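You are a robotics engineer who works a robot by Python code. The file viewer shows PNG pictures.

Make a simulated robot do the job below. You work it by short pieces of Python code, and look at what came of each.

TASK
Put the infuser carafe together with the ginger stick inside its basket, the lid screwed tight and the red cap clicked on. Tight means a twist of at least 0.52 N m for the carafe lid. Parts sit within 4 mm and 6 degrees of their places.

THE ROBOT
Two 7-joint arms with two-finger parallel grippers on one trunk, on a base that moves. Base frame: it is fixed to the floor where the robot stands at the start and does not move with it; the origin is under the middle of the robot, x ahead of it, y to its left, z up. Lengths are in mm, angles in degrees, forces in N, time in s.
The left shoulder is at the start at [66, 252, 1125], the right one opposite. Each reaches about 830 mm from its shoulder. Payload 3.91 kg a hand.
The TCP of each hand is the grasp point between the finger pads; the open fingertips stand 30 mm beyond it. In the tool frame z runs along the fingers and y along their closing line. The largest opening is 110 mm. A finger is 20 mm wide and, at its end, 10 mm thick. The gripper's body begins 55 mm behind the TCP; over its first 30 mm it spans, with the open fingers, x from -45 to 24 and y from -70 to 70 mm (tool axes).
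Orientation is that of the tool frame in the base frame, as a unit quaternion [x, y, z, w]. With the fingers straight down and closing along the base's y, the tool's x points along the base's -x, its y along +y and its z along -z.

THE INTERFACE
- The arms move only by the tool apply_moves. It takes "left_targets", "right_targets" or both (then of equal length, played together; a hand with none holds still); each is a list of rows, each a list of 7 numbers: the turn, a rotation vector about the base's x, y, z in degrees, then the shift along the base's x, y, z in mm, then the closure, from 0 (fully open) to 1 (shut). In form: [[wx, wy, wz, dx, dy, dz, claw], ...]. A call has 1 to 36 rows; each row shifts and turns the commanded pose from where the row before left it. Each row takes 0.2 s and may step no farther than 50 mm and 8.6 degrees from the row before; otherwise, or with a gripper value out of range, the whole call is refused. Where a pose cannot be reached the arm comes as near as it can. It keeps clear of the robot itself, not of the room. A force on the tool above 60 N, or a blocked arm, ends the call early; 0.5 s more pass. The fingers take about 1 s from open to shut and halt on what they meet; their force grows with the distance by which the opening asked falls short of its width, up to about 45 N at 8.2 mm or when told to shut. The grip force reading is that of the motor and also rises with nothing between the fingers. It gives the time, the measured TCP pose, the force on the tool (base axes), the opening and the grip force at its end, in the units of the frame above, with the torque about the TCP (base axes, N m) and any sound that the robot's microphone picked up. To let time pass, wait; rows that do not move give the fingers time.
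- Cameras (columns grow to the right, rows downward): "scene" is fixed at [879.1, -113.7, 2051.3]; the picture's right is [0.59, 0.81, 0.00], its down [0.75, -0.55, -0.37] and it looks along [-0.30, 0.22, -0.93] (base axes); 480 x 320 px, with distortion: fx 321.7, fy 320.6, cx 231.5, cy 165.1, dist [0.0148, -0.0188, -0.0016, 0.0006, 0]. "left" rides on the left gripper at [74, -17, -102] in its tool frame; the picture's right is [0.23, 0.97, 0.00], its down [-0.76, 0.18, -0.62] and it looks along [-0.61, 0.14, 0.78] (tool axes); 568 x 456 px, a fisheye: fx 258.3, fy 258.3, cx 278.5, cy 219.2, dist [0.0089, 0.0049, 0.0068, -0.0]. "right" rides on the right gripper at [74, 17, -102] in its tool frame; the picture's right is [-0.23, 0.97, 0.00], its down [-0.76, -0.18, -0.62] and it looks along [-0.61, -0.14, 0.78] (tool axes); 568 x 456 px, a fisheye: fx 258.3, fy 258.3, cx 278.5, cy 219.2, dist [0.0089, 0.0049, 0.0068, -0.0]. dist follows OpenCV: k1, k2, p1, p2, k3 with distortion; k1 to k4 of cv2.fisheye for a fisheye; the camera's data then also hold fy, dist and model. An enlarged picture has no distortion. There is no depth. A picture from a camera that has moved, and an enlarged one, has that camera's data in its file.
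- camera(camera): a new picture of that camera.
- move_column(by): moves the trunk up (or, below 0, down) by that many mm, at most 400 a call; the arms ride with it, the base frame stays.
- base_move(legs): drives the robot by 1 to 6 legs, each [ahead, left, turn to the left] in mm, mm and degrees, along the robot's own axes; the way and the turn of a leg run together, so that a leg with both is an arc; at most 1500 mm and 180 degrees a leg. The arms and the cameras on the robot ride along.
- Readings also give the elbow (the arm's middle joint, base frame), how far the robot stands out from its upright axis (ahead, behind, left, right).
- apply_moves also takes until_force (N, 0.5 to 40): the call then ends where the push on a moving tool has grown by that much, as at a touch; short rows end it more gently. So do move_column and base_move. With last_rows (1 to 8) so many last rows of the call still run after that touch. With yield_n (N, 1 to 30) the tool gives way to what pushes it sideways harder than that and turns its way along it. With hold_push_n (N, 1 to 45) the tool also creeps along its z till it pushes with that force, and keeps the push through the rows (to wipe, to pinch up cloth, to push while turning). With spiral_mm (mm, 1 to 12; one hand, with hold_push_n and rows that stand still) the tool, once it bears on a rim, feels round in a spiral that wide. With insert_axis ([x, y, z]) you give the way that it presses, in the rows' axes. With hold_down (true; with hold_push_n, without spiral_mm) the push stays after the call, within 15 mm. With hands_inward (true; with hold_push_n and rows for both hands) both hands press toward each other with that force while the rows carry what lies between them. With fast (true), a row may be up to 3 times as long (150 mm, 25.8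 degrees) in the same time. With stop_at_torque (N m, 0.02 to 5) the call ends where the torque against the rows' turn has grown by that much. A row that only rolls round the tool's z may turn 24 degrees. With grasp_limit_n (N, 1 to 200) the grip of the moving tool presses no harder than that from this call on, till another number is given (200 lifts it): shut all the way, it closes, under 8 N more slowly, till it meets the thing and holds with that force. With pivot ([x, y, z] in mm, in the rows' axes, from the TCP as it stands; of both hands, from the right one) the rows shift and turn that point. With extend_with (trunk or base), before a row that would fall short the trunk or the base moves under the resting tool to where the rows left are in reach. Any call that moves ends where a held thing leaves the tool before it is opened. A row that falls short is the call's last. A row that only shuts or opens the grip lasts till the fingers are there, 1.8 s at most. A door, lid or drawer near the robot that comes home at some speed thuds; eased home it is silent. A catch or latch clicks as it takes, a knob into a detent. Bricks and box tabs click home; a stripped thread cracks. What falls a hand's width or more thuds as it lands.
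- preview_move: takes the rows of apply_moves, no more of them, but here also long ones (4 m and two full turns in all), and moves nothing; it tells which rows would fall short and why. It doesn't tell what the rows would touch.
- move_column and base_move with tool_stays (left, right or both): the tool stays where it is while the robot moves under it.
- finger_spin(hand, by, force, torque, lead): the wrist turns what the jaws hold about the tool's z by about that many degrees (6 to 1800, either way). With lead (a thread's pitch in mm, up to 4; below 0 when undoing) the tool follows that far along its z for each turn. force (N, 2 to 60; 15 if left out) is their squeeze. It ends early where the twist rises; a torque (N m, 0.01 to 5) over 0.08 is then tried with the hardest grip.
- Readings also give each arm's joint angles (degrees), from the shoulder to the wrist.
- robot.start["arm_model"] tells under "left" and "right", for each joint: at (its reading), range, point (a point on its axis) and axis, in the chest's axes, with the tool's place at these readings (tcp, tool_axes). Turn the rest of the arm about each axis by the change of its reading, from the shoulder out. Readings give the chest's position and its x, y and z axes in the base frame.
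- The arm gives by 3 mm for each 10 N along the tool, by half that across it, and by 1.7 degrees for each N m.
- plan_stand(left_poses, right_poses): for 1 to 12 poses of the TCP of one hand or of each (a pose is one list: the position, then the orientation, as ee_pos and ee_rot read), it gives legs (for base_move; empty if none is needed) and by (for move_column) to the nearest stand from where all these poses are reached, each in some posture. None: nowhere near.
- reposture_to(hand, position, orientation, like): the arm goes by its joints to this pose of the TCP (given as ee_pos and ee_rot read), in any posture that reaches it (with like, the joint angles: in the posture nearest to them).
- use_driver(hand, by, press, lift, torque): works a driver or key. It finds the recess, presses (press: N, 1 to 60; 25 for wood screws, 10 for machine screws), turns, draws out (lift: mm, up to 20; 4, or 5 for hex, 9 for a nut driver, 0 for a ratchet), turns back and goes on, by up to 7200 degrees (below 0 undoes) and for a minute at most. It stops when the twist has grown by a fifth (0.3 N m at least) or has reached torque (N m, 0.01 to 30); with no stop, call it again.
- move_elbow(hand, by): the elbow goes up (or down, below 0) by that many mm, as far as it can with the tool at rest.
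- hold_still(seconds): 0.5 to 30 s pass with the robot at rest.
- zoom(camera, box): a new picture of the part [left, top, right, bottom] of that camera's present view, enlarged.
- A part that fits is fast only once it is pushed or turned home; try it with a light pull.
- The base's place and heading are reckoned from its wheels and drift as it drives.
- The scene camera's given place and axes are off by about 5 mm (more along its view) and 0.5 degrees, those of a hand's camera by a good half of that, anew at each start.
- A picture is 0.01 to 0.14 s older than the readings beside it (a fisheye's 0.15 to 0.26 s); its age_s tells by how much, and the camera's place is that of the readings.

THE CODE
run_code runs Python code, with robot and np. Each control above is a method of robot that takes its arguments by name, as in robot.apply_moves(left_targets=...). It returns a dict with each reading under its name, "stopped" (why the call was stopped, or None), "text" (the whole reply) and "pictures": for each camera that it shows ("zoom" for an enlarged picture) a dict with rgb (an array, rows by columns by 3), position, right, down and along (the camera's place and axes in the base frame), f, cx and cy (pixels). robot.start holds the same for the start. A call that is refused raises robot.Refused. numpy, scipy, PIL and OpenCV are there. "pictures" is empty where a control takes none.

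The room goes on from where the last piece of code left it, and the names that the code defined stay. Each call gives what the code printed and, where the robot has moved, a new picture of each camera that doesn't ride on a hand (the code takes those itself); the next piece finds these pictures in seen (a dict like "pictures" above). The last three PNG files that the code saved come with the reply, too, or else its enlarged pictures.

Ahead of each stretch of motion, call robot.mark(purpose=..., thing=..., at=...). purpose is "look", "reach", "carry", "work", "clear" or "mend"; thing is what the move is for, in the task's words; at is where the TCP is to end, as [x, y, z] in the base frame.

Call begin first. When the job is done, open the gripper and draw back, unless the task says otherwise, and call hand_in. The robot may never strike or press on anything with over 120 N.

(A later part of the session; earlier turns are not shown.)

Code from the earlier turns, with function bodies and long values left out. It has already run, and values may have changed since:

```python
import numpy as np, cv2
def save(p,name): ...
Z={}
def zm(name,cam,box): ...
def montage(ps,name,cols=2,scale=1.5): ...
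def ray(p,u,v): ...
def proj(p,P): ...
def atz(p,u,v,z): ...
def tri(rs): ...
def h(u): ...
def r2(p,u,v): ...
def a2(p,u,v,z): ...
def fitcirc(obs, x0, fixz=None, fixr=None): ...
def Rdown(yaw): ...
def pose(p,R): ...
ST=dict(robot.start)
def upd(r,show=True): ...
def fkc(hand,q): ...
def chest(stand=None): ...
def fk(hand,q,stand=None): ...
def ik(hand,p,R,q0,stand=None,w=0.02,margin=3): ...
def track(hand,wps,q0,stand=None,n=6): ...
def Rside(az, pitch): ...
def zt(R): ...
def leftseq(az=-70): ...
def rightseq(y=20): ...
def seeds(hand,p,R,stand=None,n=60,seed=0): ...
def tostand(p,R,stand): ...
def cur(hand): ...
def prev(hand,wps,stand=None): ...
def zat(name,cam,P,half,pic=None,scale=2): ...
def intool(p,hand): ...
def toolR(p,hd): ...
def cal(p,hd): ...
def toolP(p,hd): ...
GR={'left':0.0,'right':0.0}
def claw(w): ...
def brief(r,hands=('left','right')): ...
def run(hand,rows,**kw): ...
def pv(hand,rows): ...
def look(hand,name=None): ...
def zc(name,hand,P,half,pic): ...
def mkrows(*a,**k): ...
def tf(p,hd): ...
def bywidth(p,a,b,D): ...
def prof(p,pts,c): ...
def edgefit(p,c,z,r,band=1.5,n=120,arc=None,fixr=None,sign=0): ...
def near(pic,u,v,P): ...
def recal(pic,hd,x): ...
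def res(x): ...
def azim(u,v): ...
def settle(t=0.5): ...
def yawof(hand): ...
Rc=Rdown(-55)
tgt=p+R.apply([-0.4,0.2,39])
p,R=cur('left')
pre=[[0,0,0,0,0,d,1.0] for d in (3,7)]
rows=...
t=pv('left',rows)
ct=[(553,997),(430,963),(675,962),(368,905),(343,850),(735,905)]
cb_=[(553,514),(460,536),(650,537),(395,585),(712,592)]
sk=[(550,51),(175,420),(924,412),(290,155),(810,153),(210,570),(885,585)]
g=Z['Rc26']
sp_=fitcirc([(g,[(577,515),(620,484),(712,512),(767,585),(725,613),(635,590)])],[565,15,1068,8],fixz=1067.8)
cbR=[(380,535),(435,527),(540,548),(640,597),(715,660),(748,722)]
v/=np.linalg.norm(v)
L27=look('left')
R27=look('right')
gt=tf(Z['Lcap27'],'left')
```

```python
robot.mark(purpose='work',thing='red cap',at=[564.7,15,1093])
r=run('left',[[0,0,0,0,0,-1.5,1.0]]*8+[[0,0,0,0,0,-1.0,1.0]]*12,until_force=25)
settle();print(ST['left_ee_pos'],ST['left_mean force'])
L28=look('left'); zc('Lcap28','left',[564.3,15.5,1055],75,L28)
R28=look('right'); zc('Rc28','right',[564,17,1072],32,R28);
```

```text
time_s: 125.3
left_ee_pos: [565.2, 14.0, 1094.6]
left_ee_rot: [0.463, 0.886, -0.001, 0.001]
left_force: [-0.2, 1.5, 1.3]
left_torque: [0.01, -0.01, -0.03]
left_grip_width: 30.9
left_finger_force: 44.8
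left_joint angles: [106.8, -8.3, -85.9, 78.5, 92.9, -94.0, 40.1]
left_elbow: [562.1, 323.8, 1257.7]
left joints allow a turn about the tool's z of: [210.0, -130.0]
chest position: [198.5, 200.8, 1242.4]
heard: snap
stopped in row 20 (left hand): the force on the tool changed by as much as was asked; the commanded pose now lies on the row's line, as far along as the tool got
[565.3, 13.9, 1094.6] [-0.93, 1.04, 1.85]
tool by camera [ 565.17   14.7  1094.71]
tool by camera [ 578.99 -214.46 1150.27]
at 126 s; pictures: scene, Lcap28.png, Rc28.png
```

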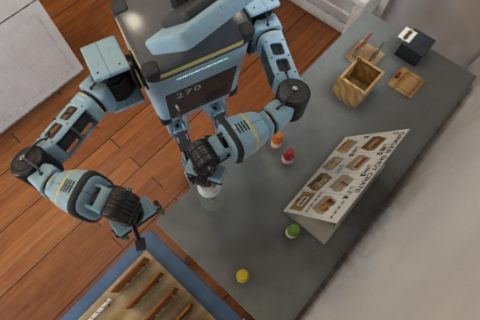

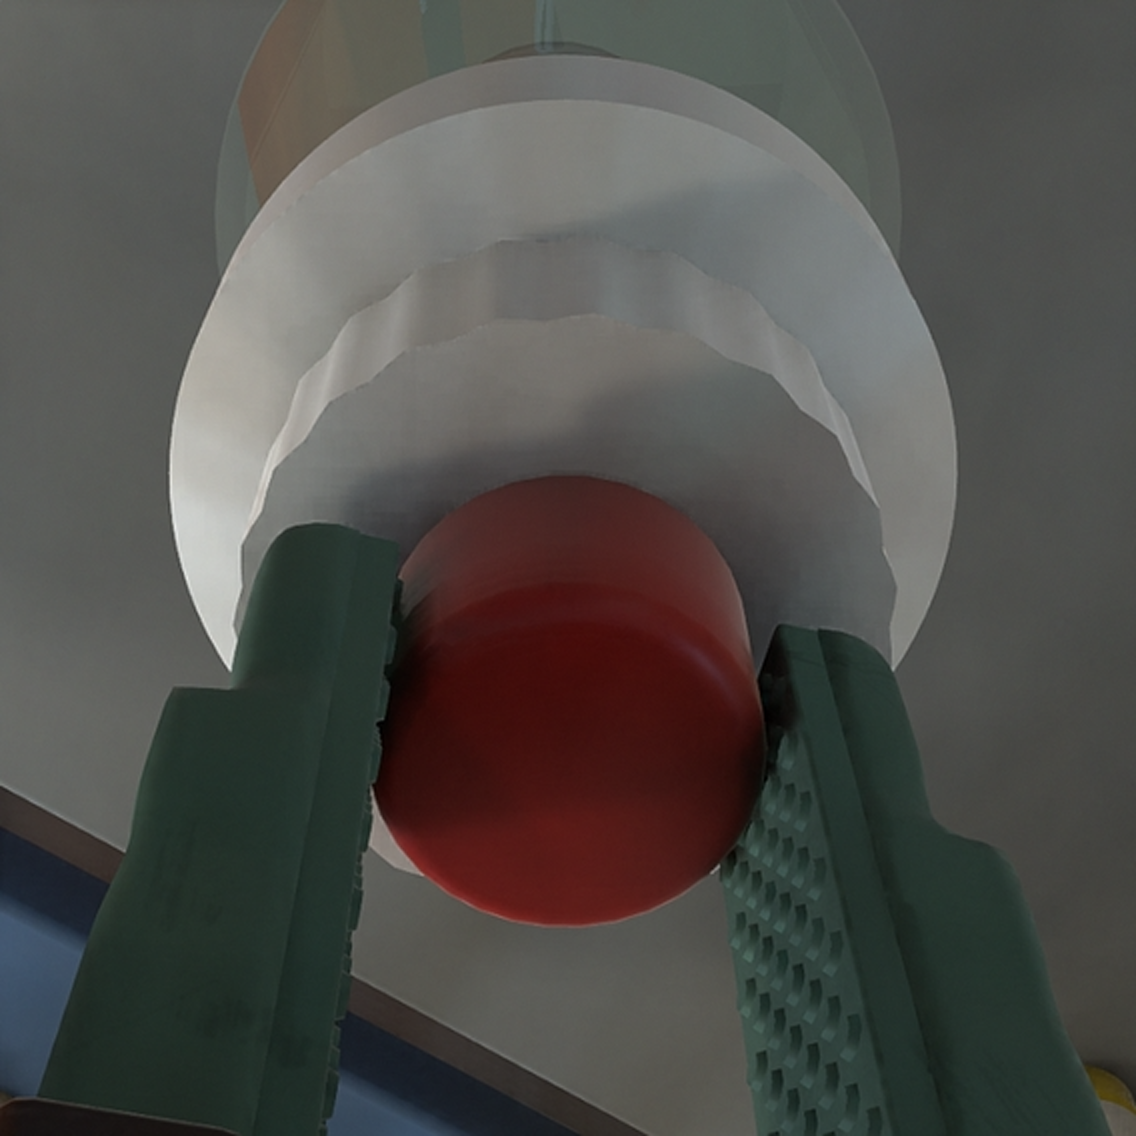

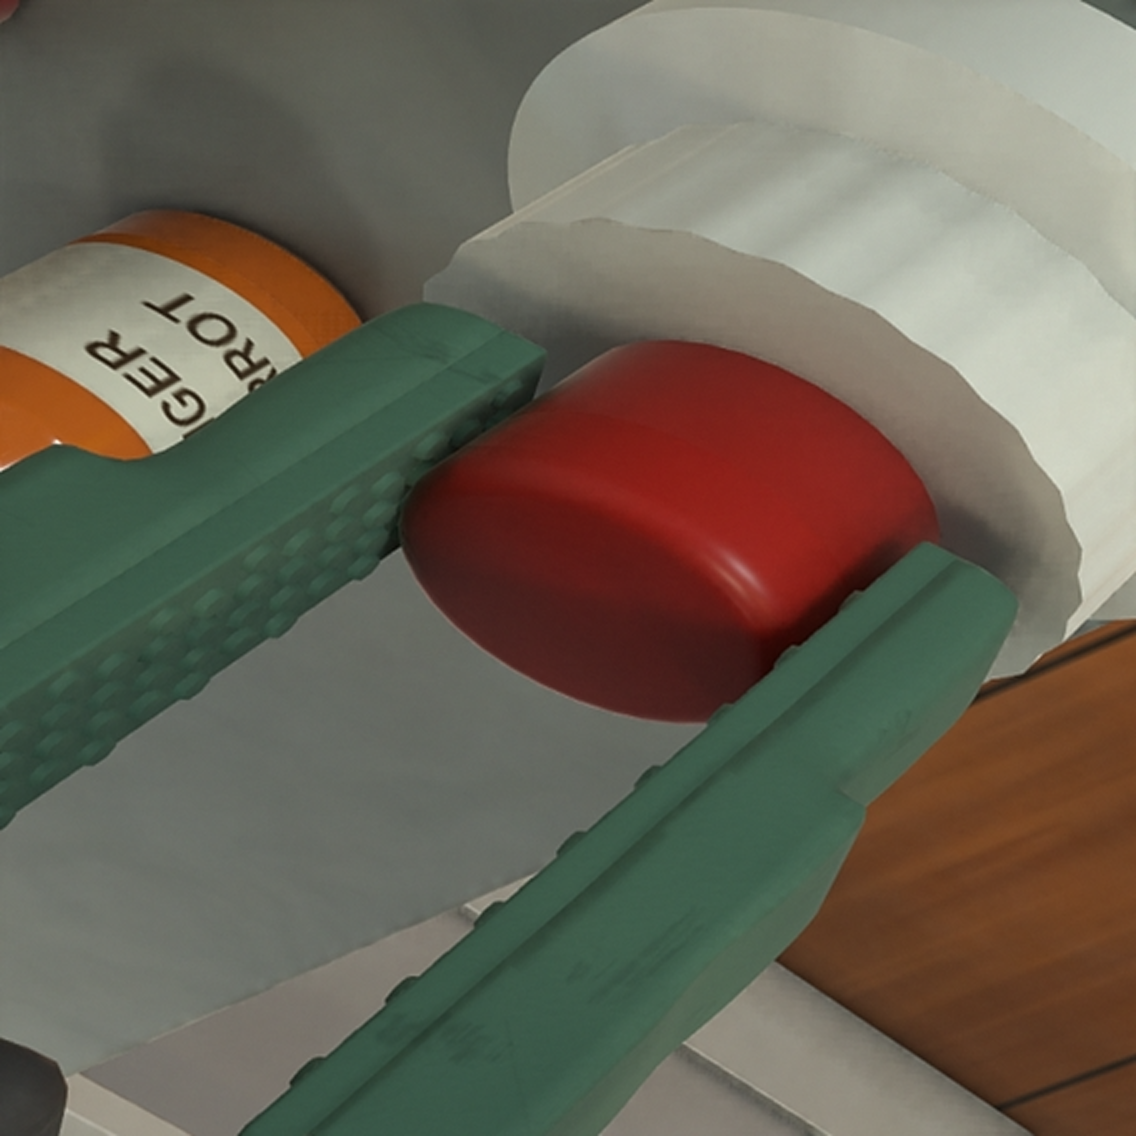

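```python
robot.mark(purpose='work',thing='red cap',at=[565,14.3,1095.5])
r=run('left',[[0,0,0,-0.1,0.1,0.8,1.0],[0,0,0,0,0,0.8,1.0]]+[[0,0,0,0,0,0,1.0]]*3)
R29=look('right'); zc('Rc29','right',[564,17,1072],32,R29);
```

```text
time_s: 126.9
left_ee_pos: [566.3, 15.8, 1094.2]
left_ee_rot: [0.463, 0.886, -0.002, 0.0]
left_force: [-1.1, 0.0, -3.8]
left_mean force: [-0.79, 0.44, -3.42]
left_torque: [0.05, 0.07, 0.02]
left_grip_width: 30.9
left_finger_force: 45.4
left_joint angles: [106.7, -8.4, -85.9, 78.3, 92.9, -94.0, 40.0]
left_elbow: [564.5, 322.7, 1259.0]
left joints allow a turn about the tool's z of: [210.0, -130.0]
chest position: [198.8, 200.5, 1242.6]
tool by camera [ 579.47 -214.66 1150.09]
at 127 s; pictures: scene, Rc29.png
```

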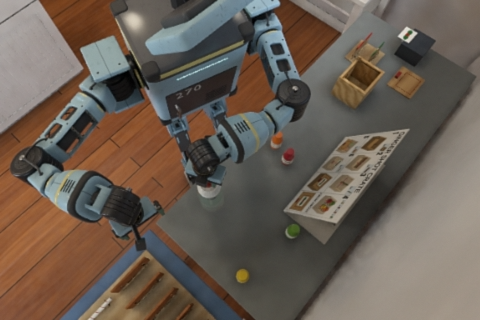

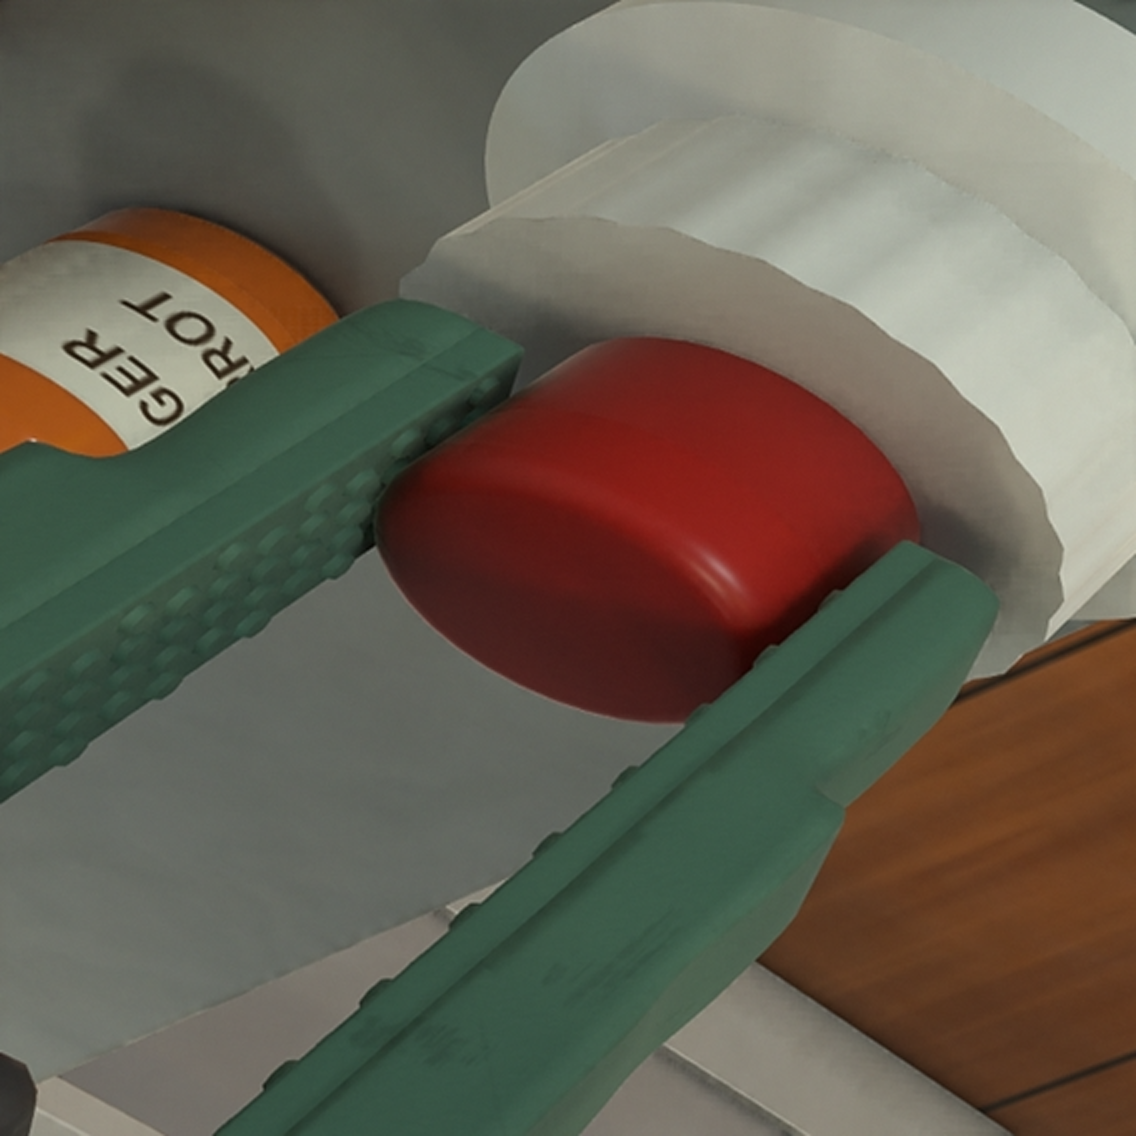

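```python
robot.mark(purpose='clear',thing='red cap',at=[520,220,1160])
p,R=cur('left');GR['left']=claw(60)
rows=[[0,0,0,0,0,-1.1,1.0],[0,0,0,0,0,0,claw(60)]]+mkrows('left',[(p+[0,0,50],R,claw(80)),([530,220,1160],R,0.0)],step=32,start=(p+[0,0,-1.1],R))
t=pv('left',rows)
if 'short' not in t:
    run('left',rows);settle()
    R30=look('right'); zc('Rc30','right',[564,17,990],75,R30)
    zat('S30','scene',[563,15,1000],40,seen['scene'])
    Sn=robot.camera(camera='scene')['pictures']['scene']
    montage([robot.start['pictures']['scene'],Sn],'cmp.png',1,2)
```

```text
preview: every row is in reach
time_s: 129.9
left_ee_pos: [528.4, 219.9, 1161.3]
left_ee_rot: [0.463, 0.886, -0.002, 0.003]
left_force: [0.2, 0.0, 0.3]
left_torque: [0.0, 0.01, -0.04]
left_grip_width: 107.7
left_finger_force: 0.1
left_joint angles: [111.7, 25.7, -77.6, 119.7, 104.8, -99.6, 49.2]
left_elbow: [578.2, 520.5, 1292.9]
left joints allow a turn about the tool's z of: [220.0, -160.0]
chest position: [198.6, 200.6, 1242.8]
tool by camera [ 578.96 -215.47 1148.9 ]
at 130 s; pictures: scene, Rc30.png, S30.png, cmp.png
```

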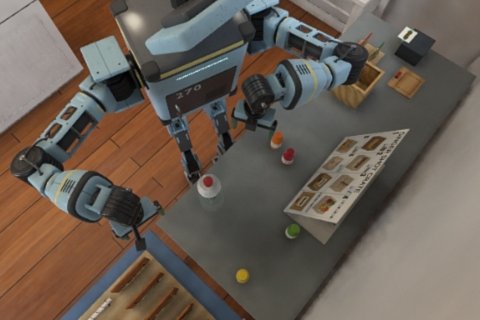

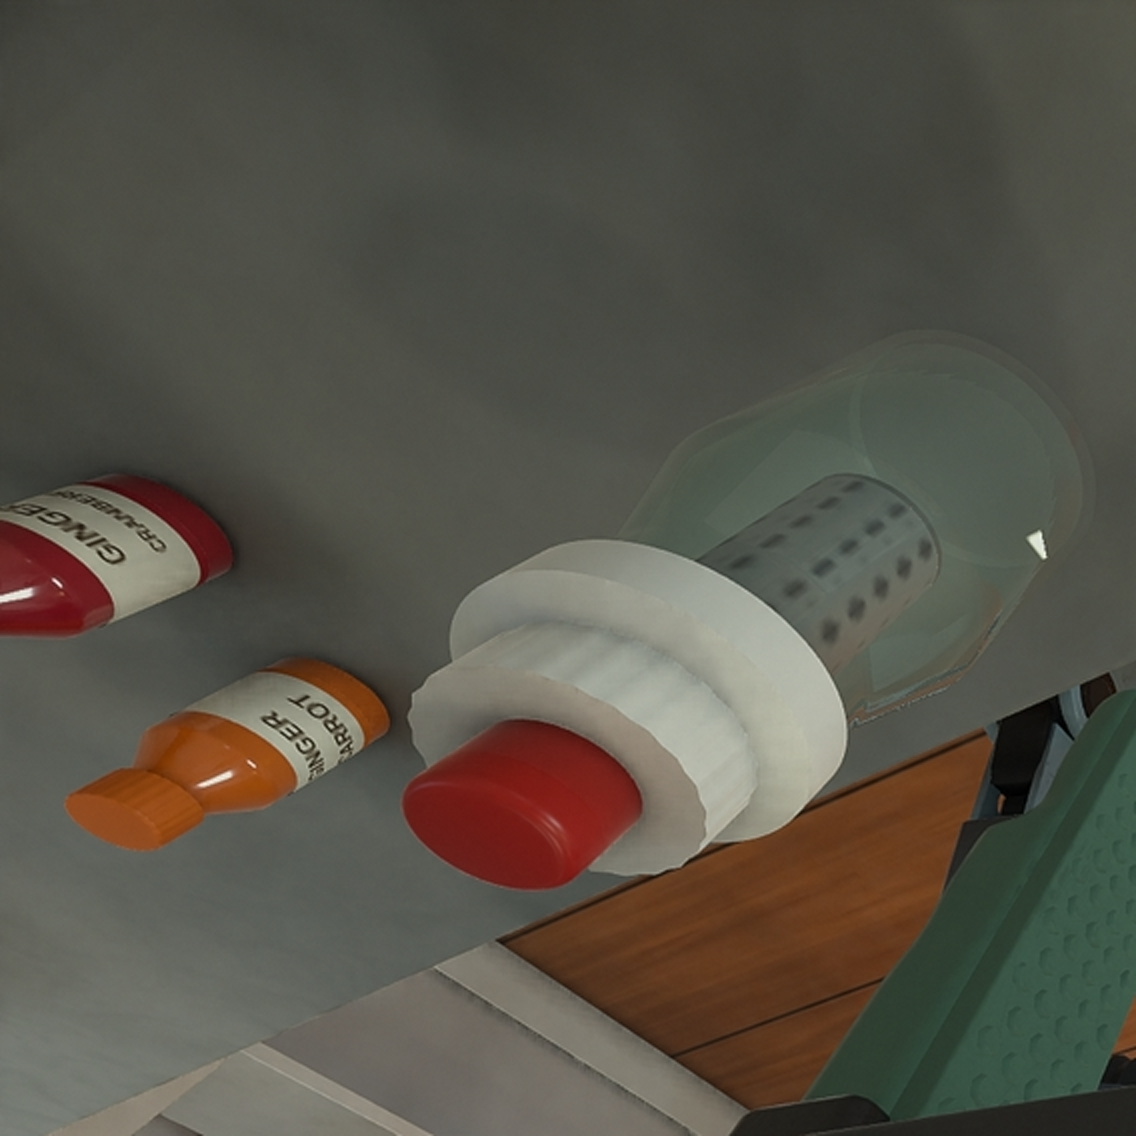

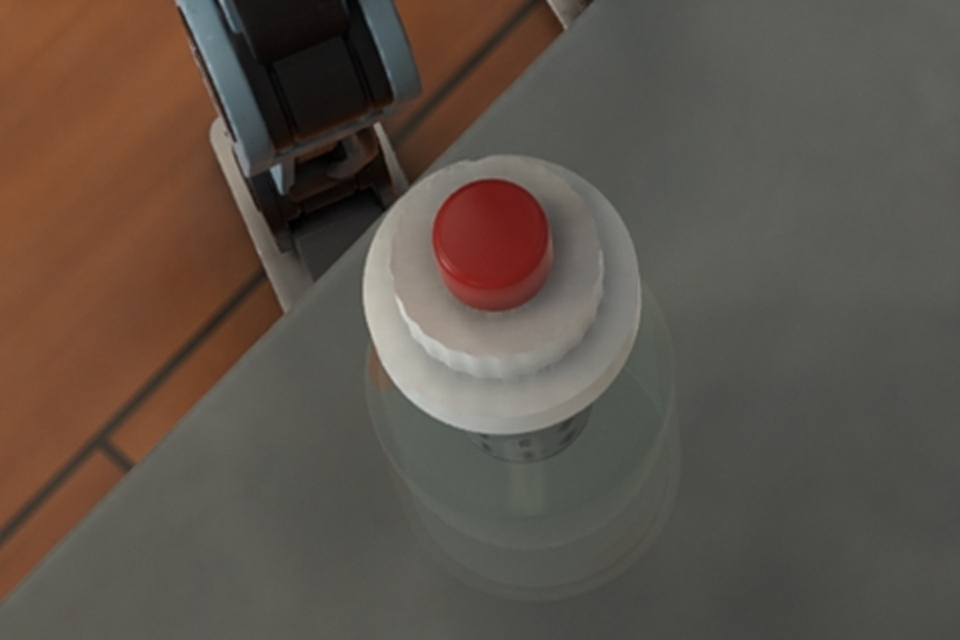

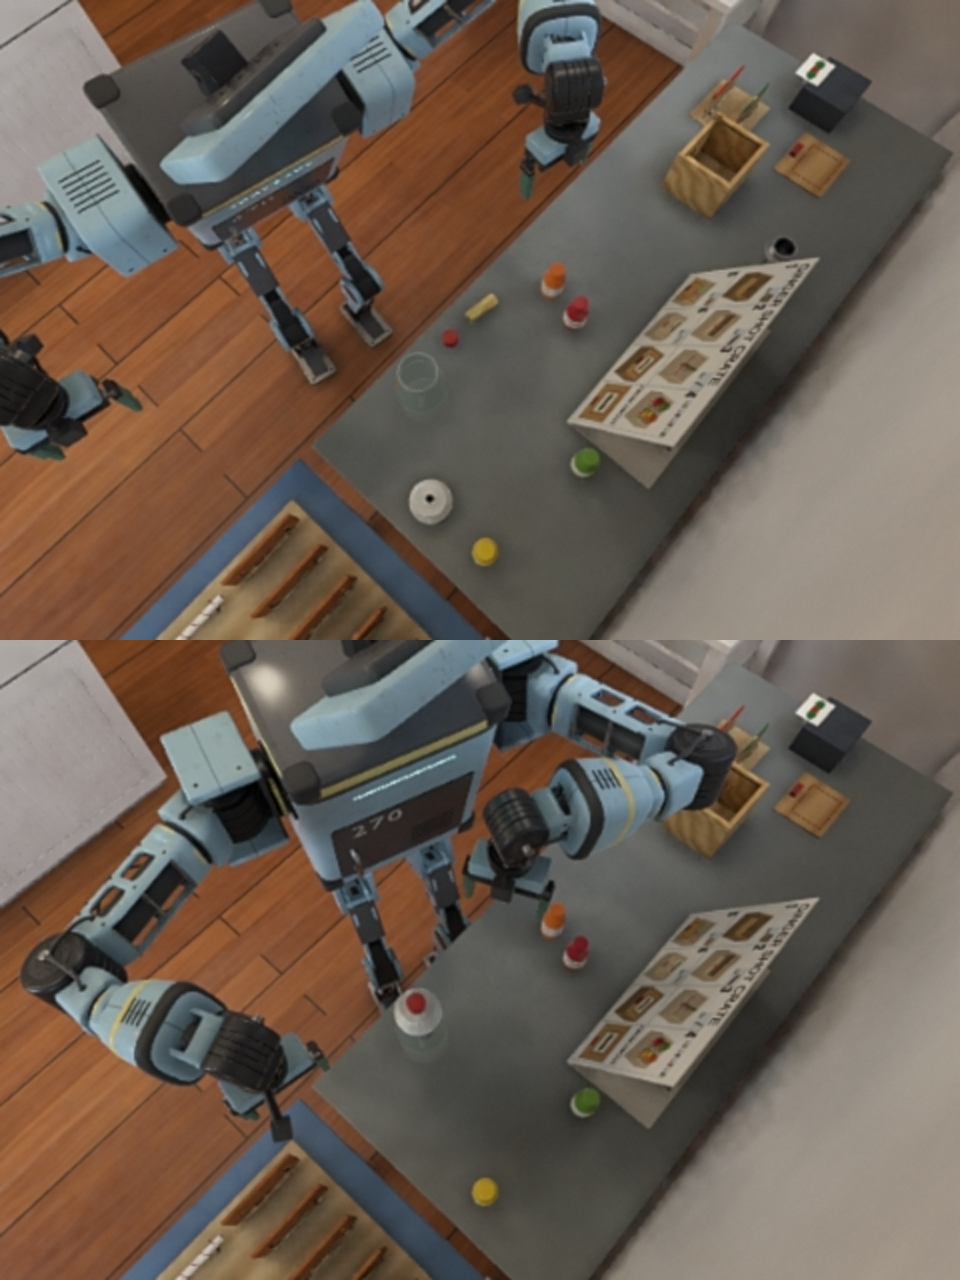

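Request:
hand_in()

```text
Handed in.
```

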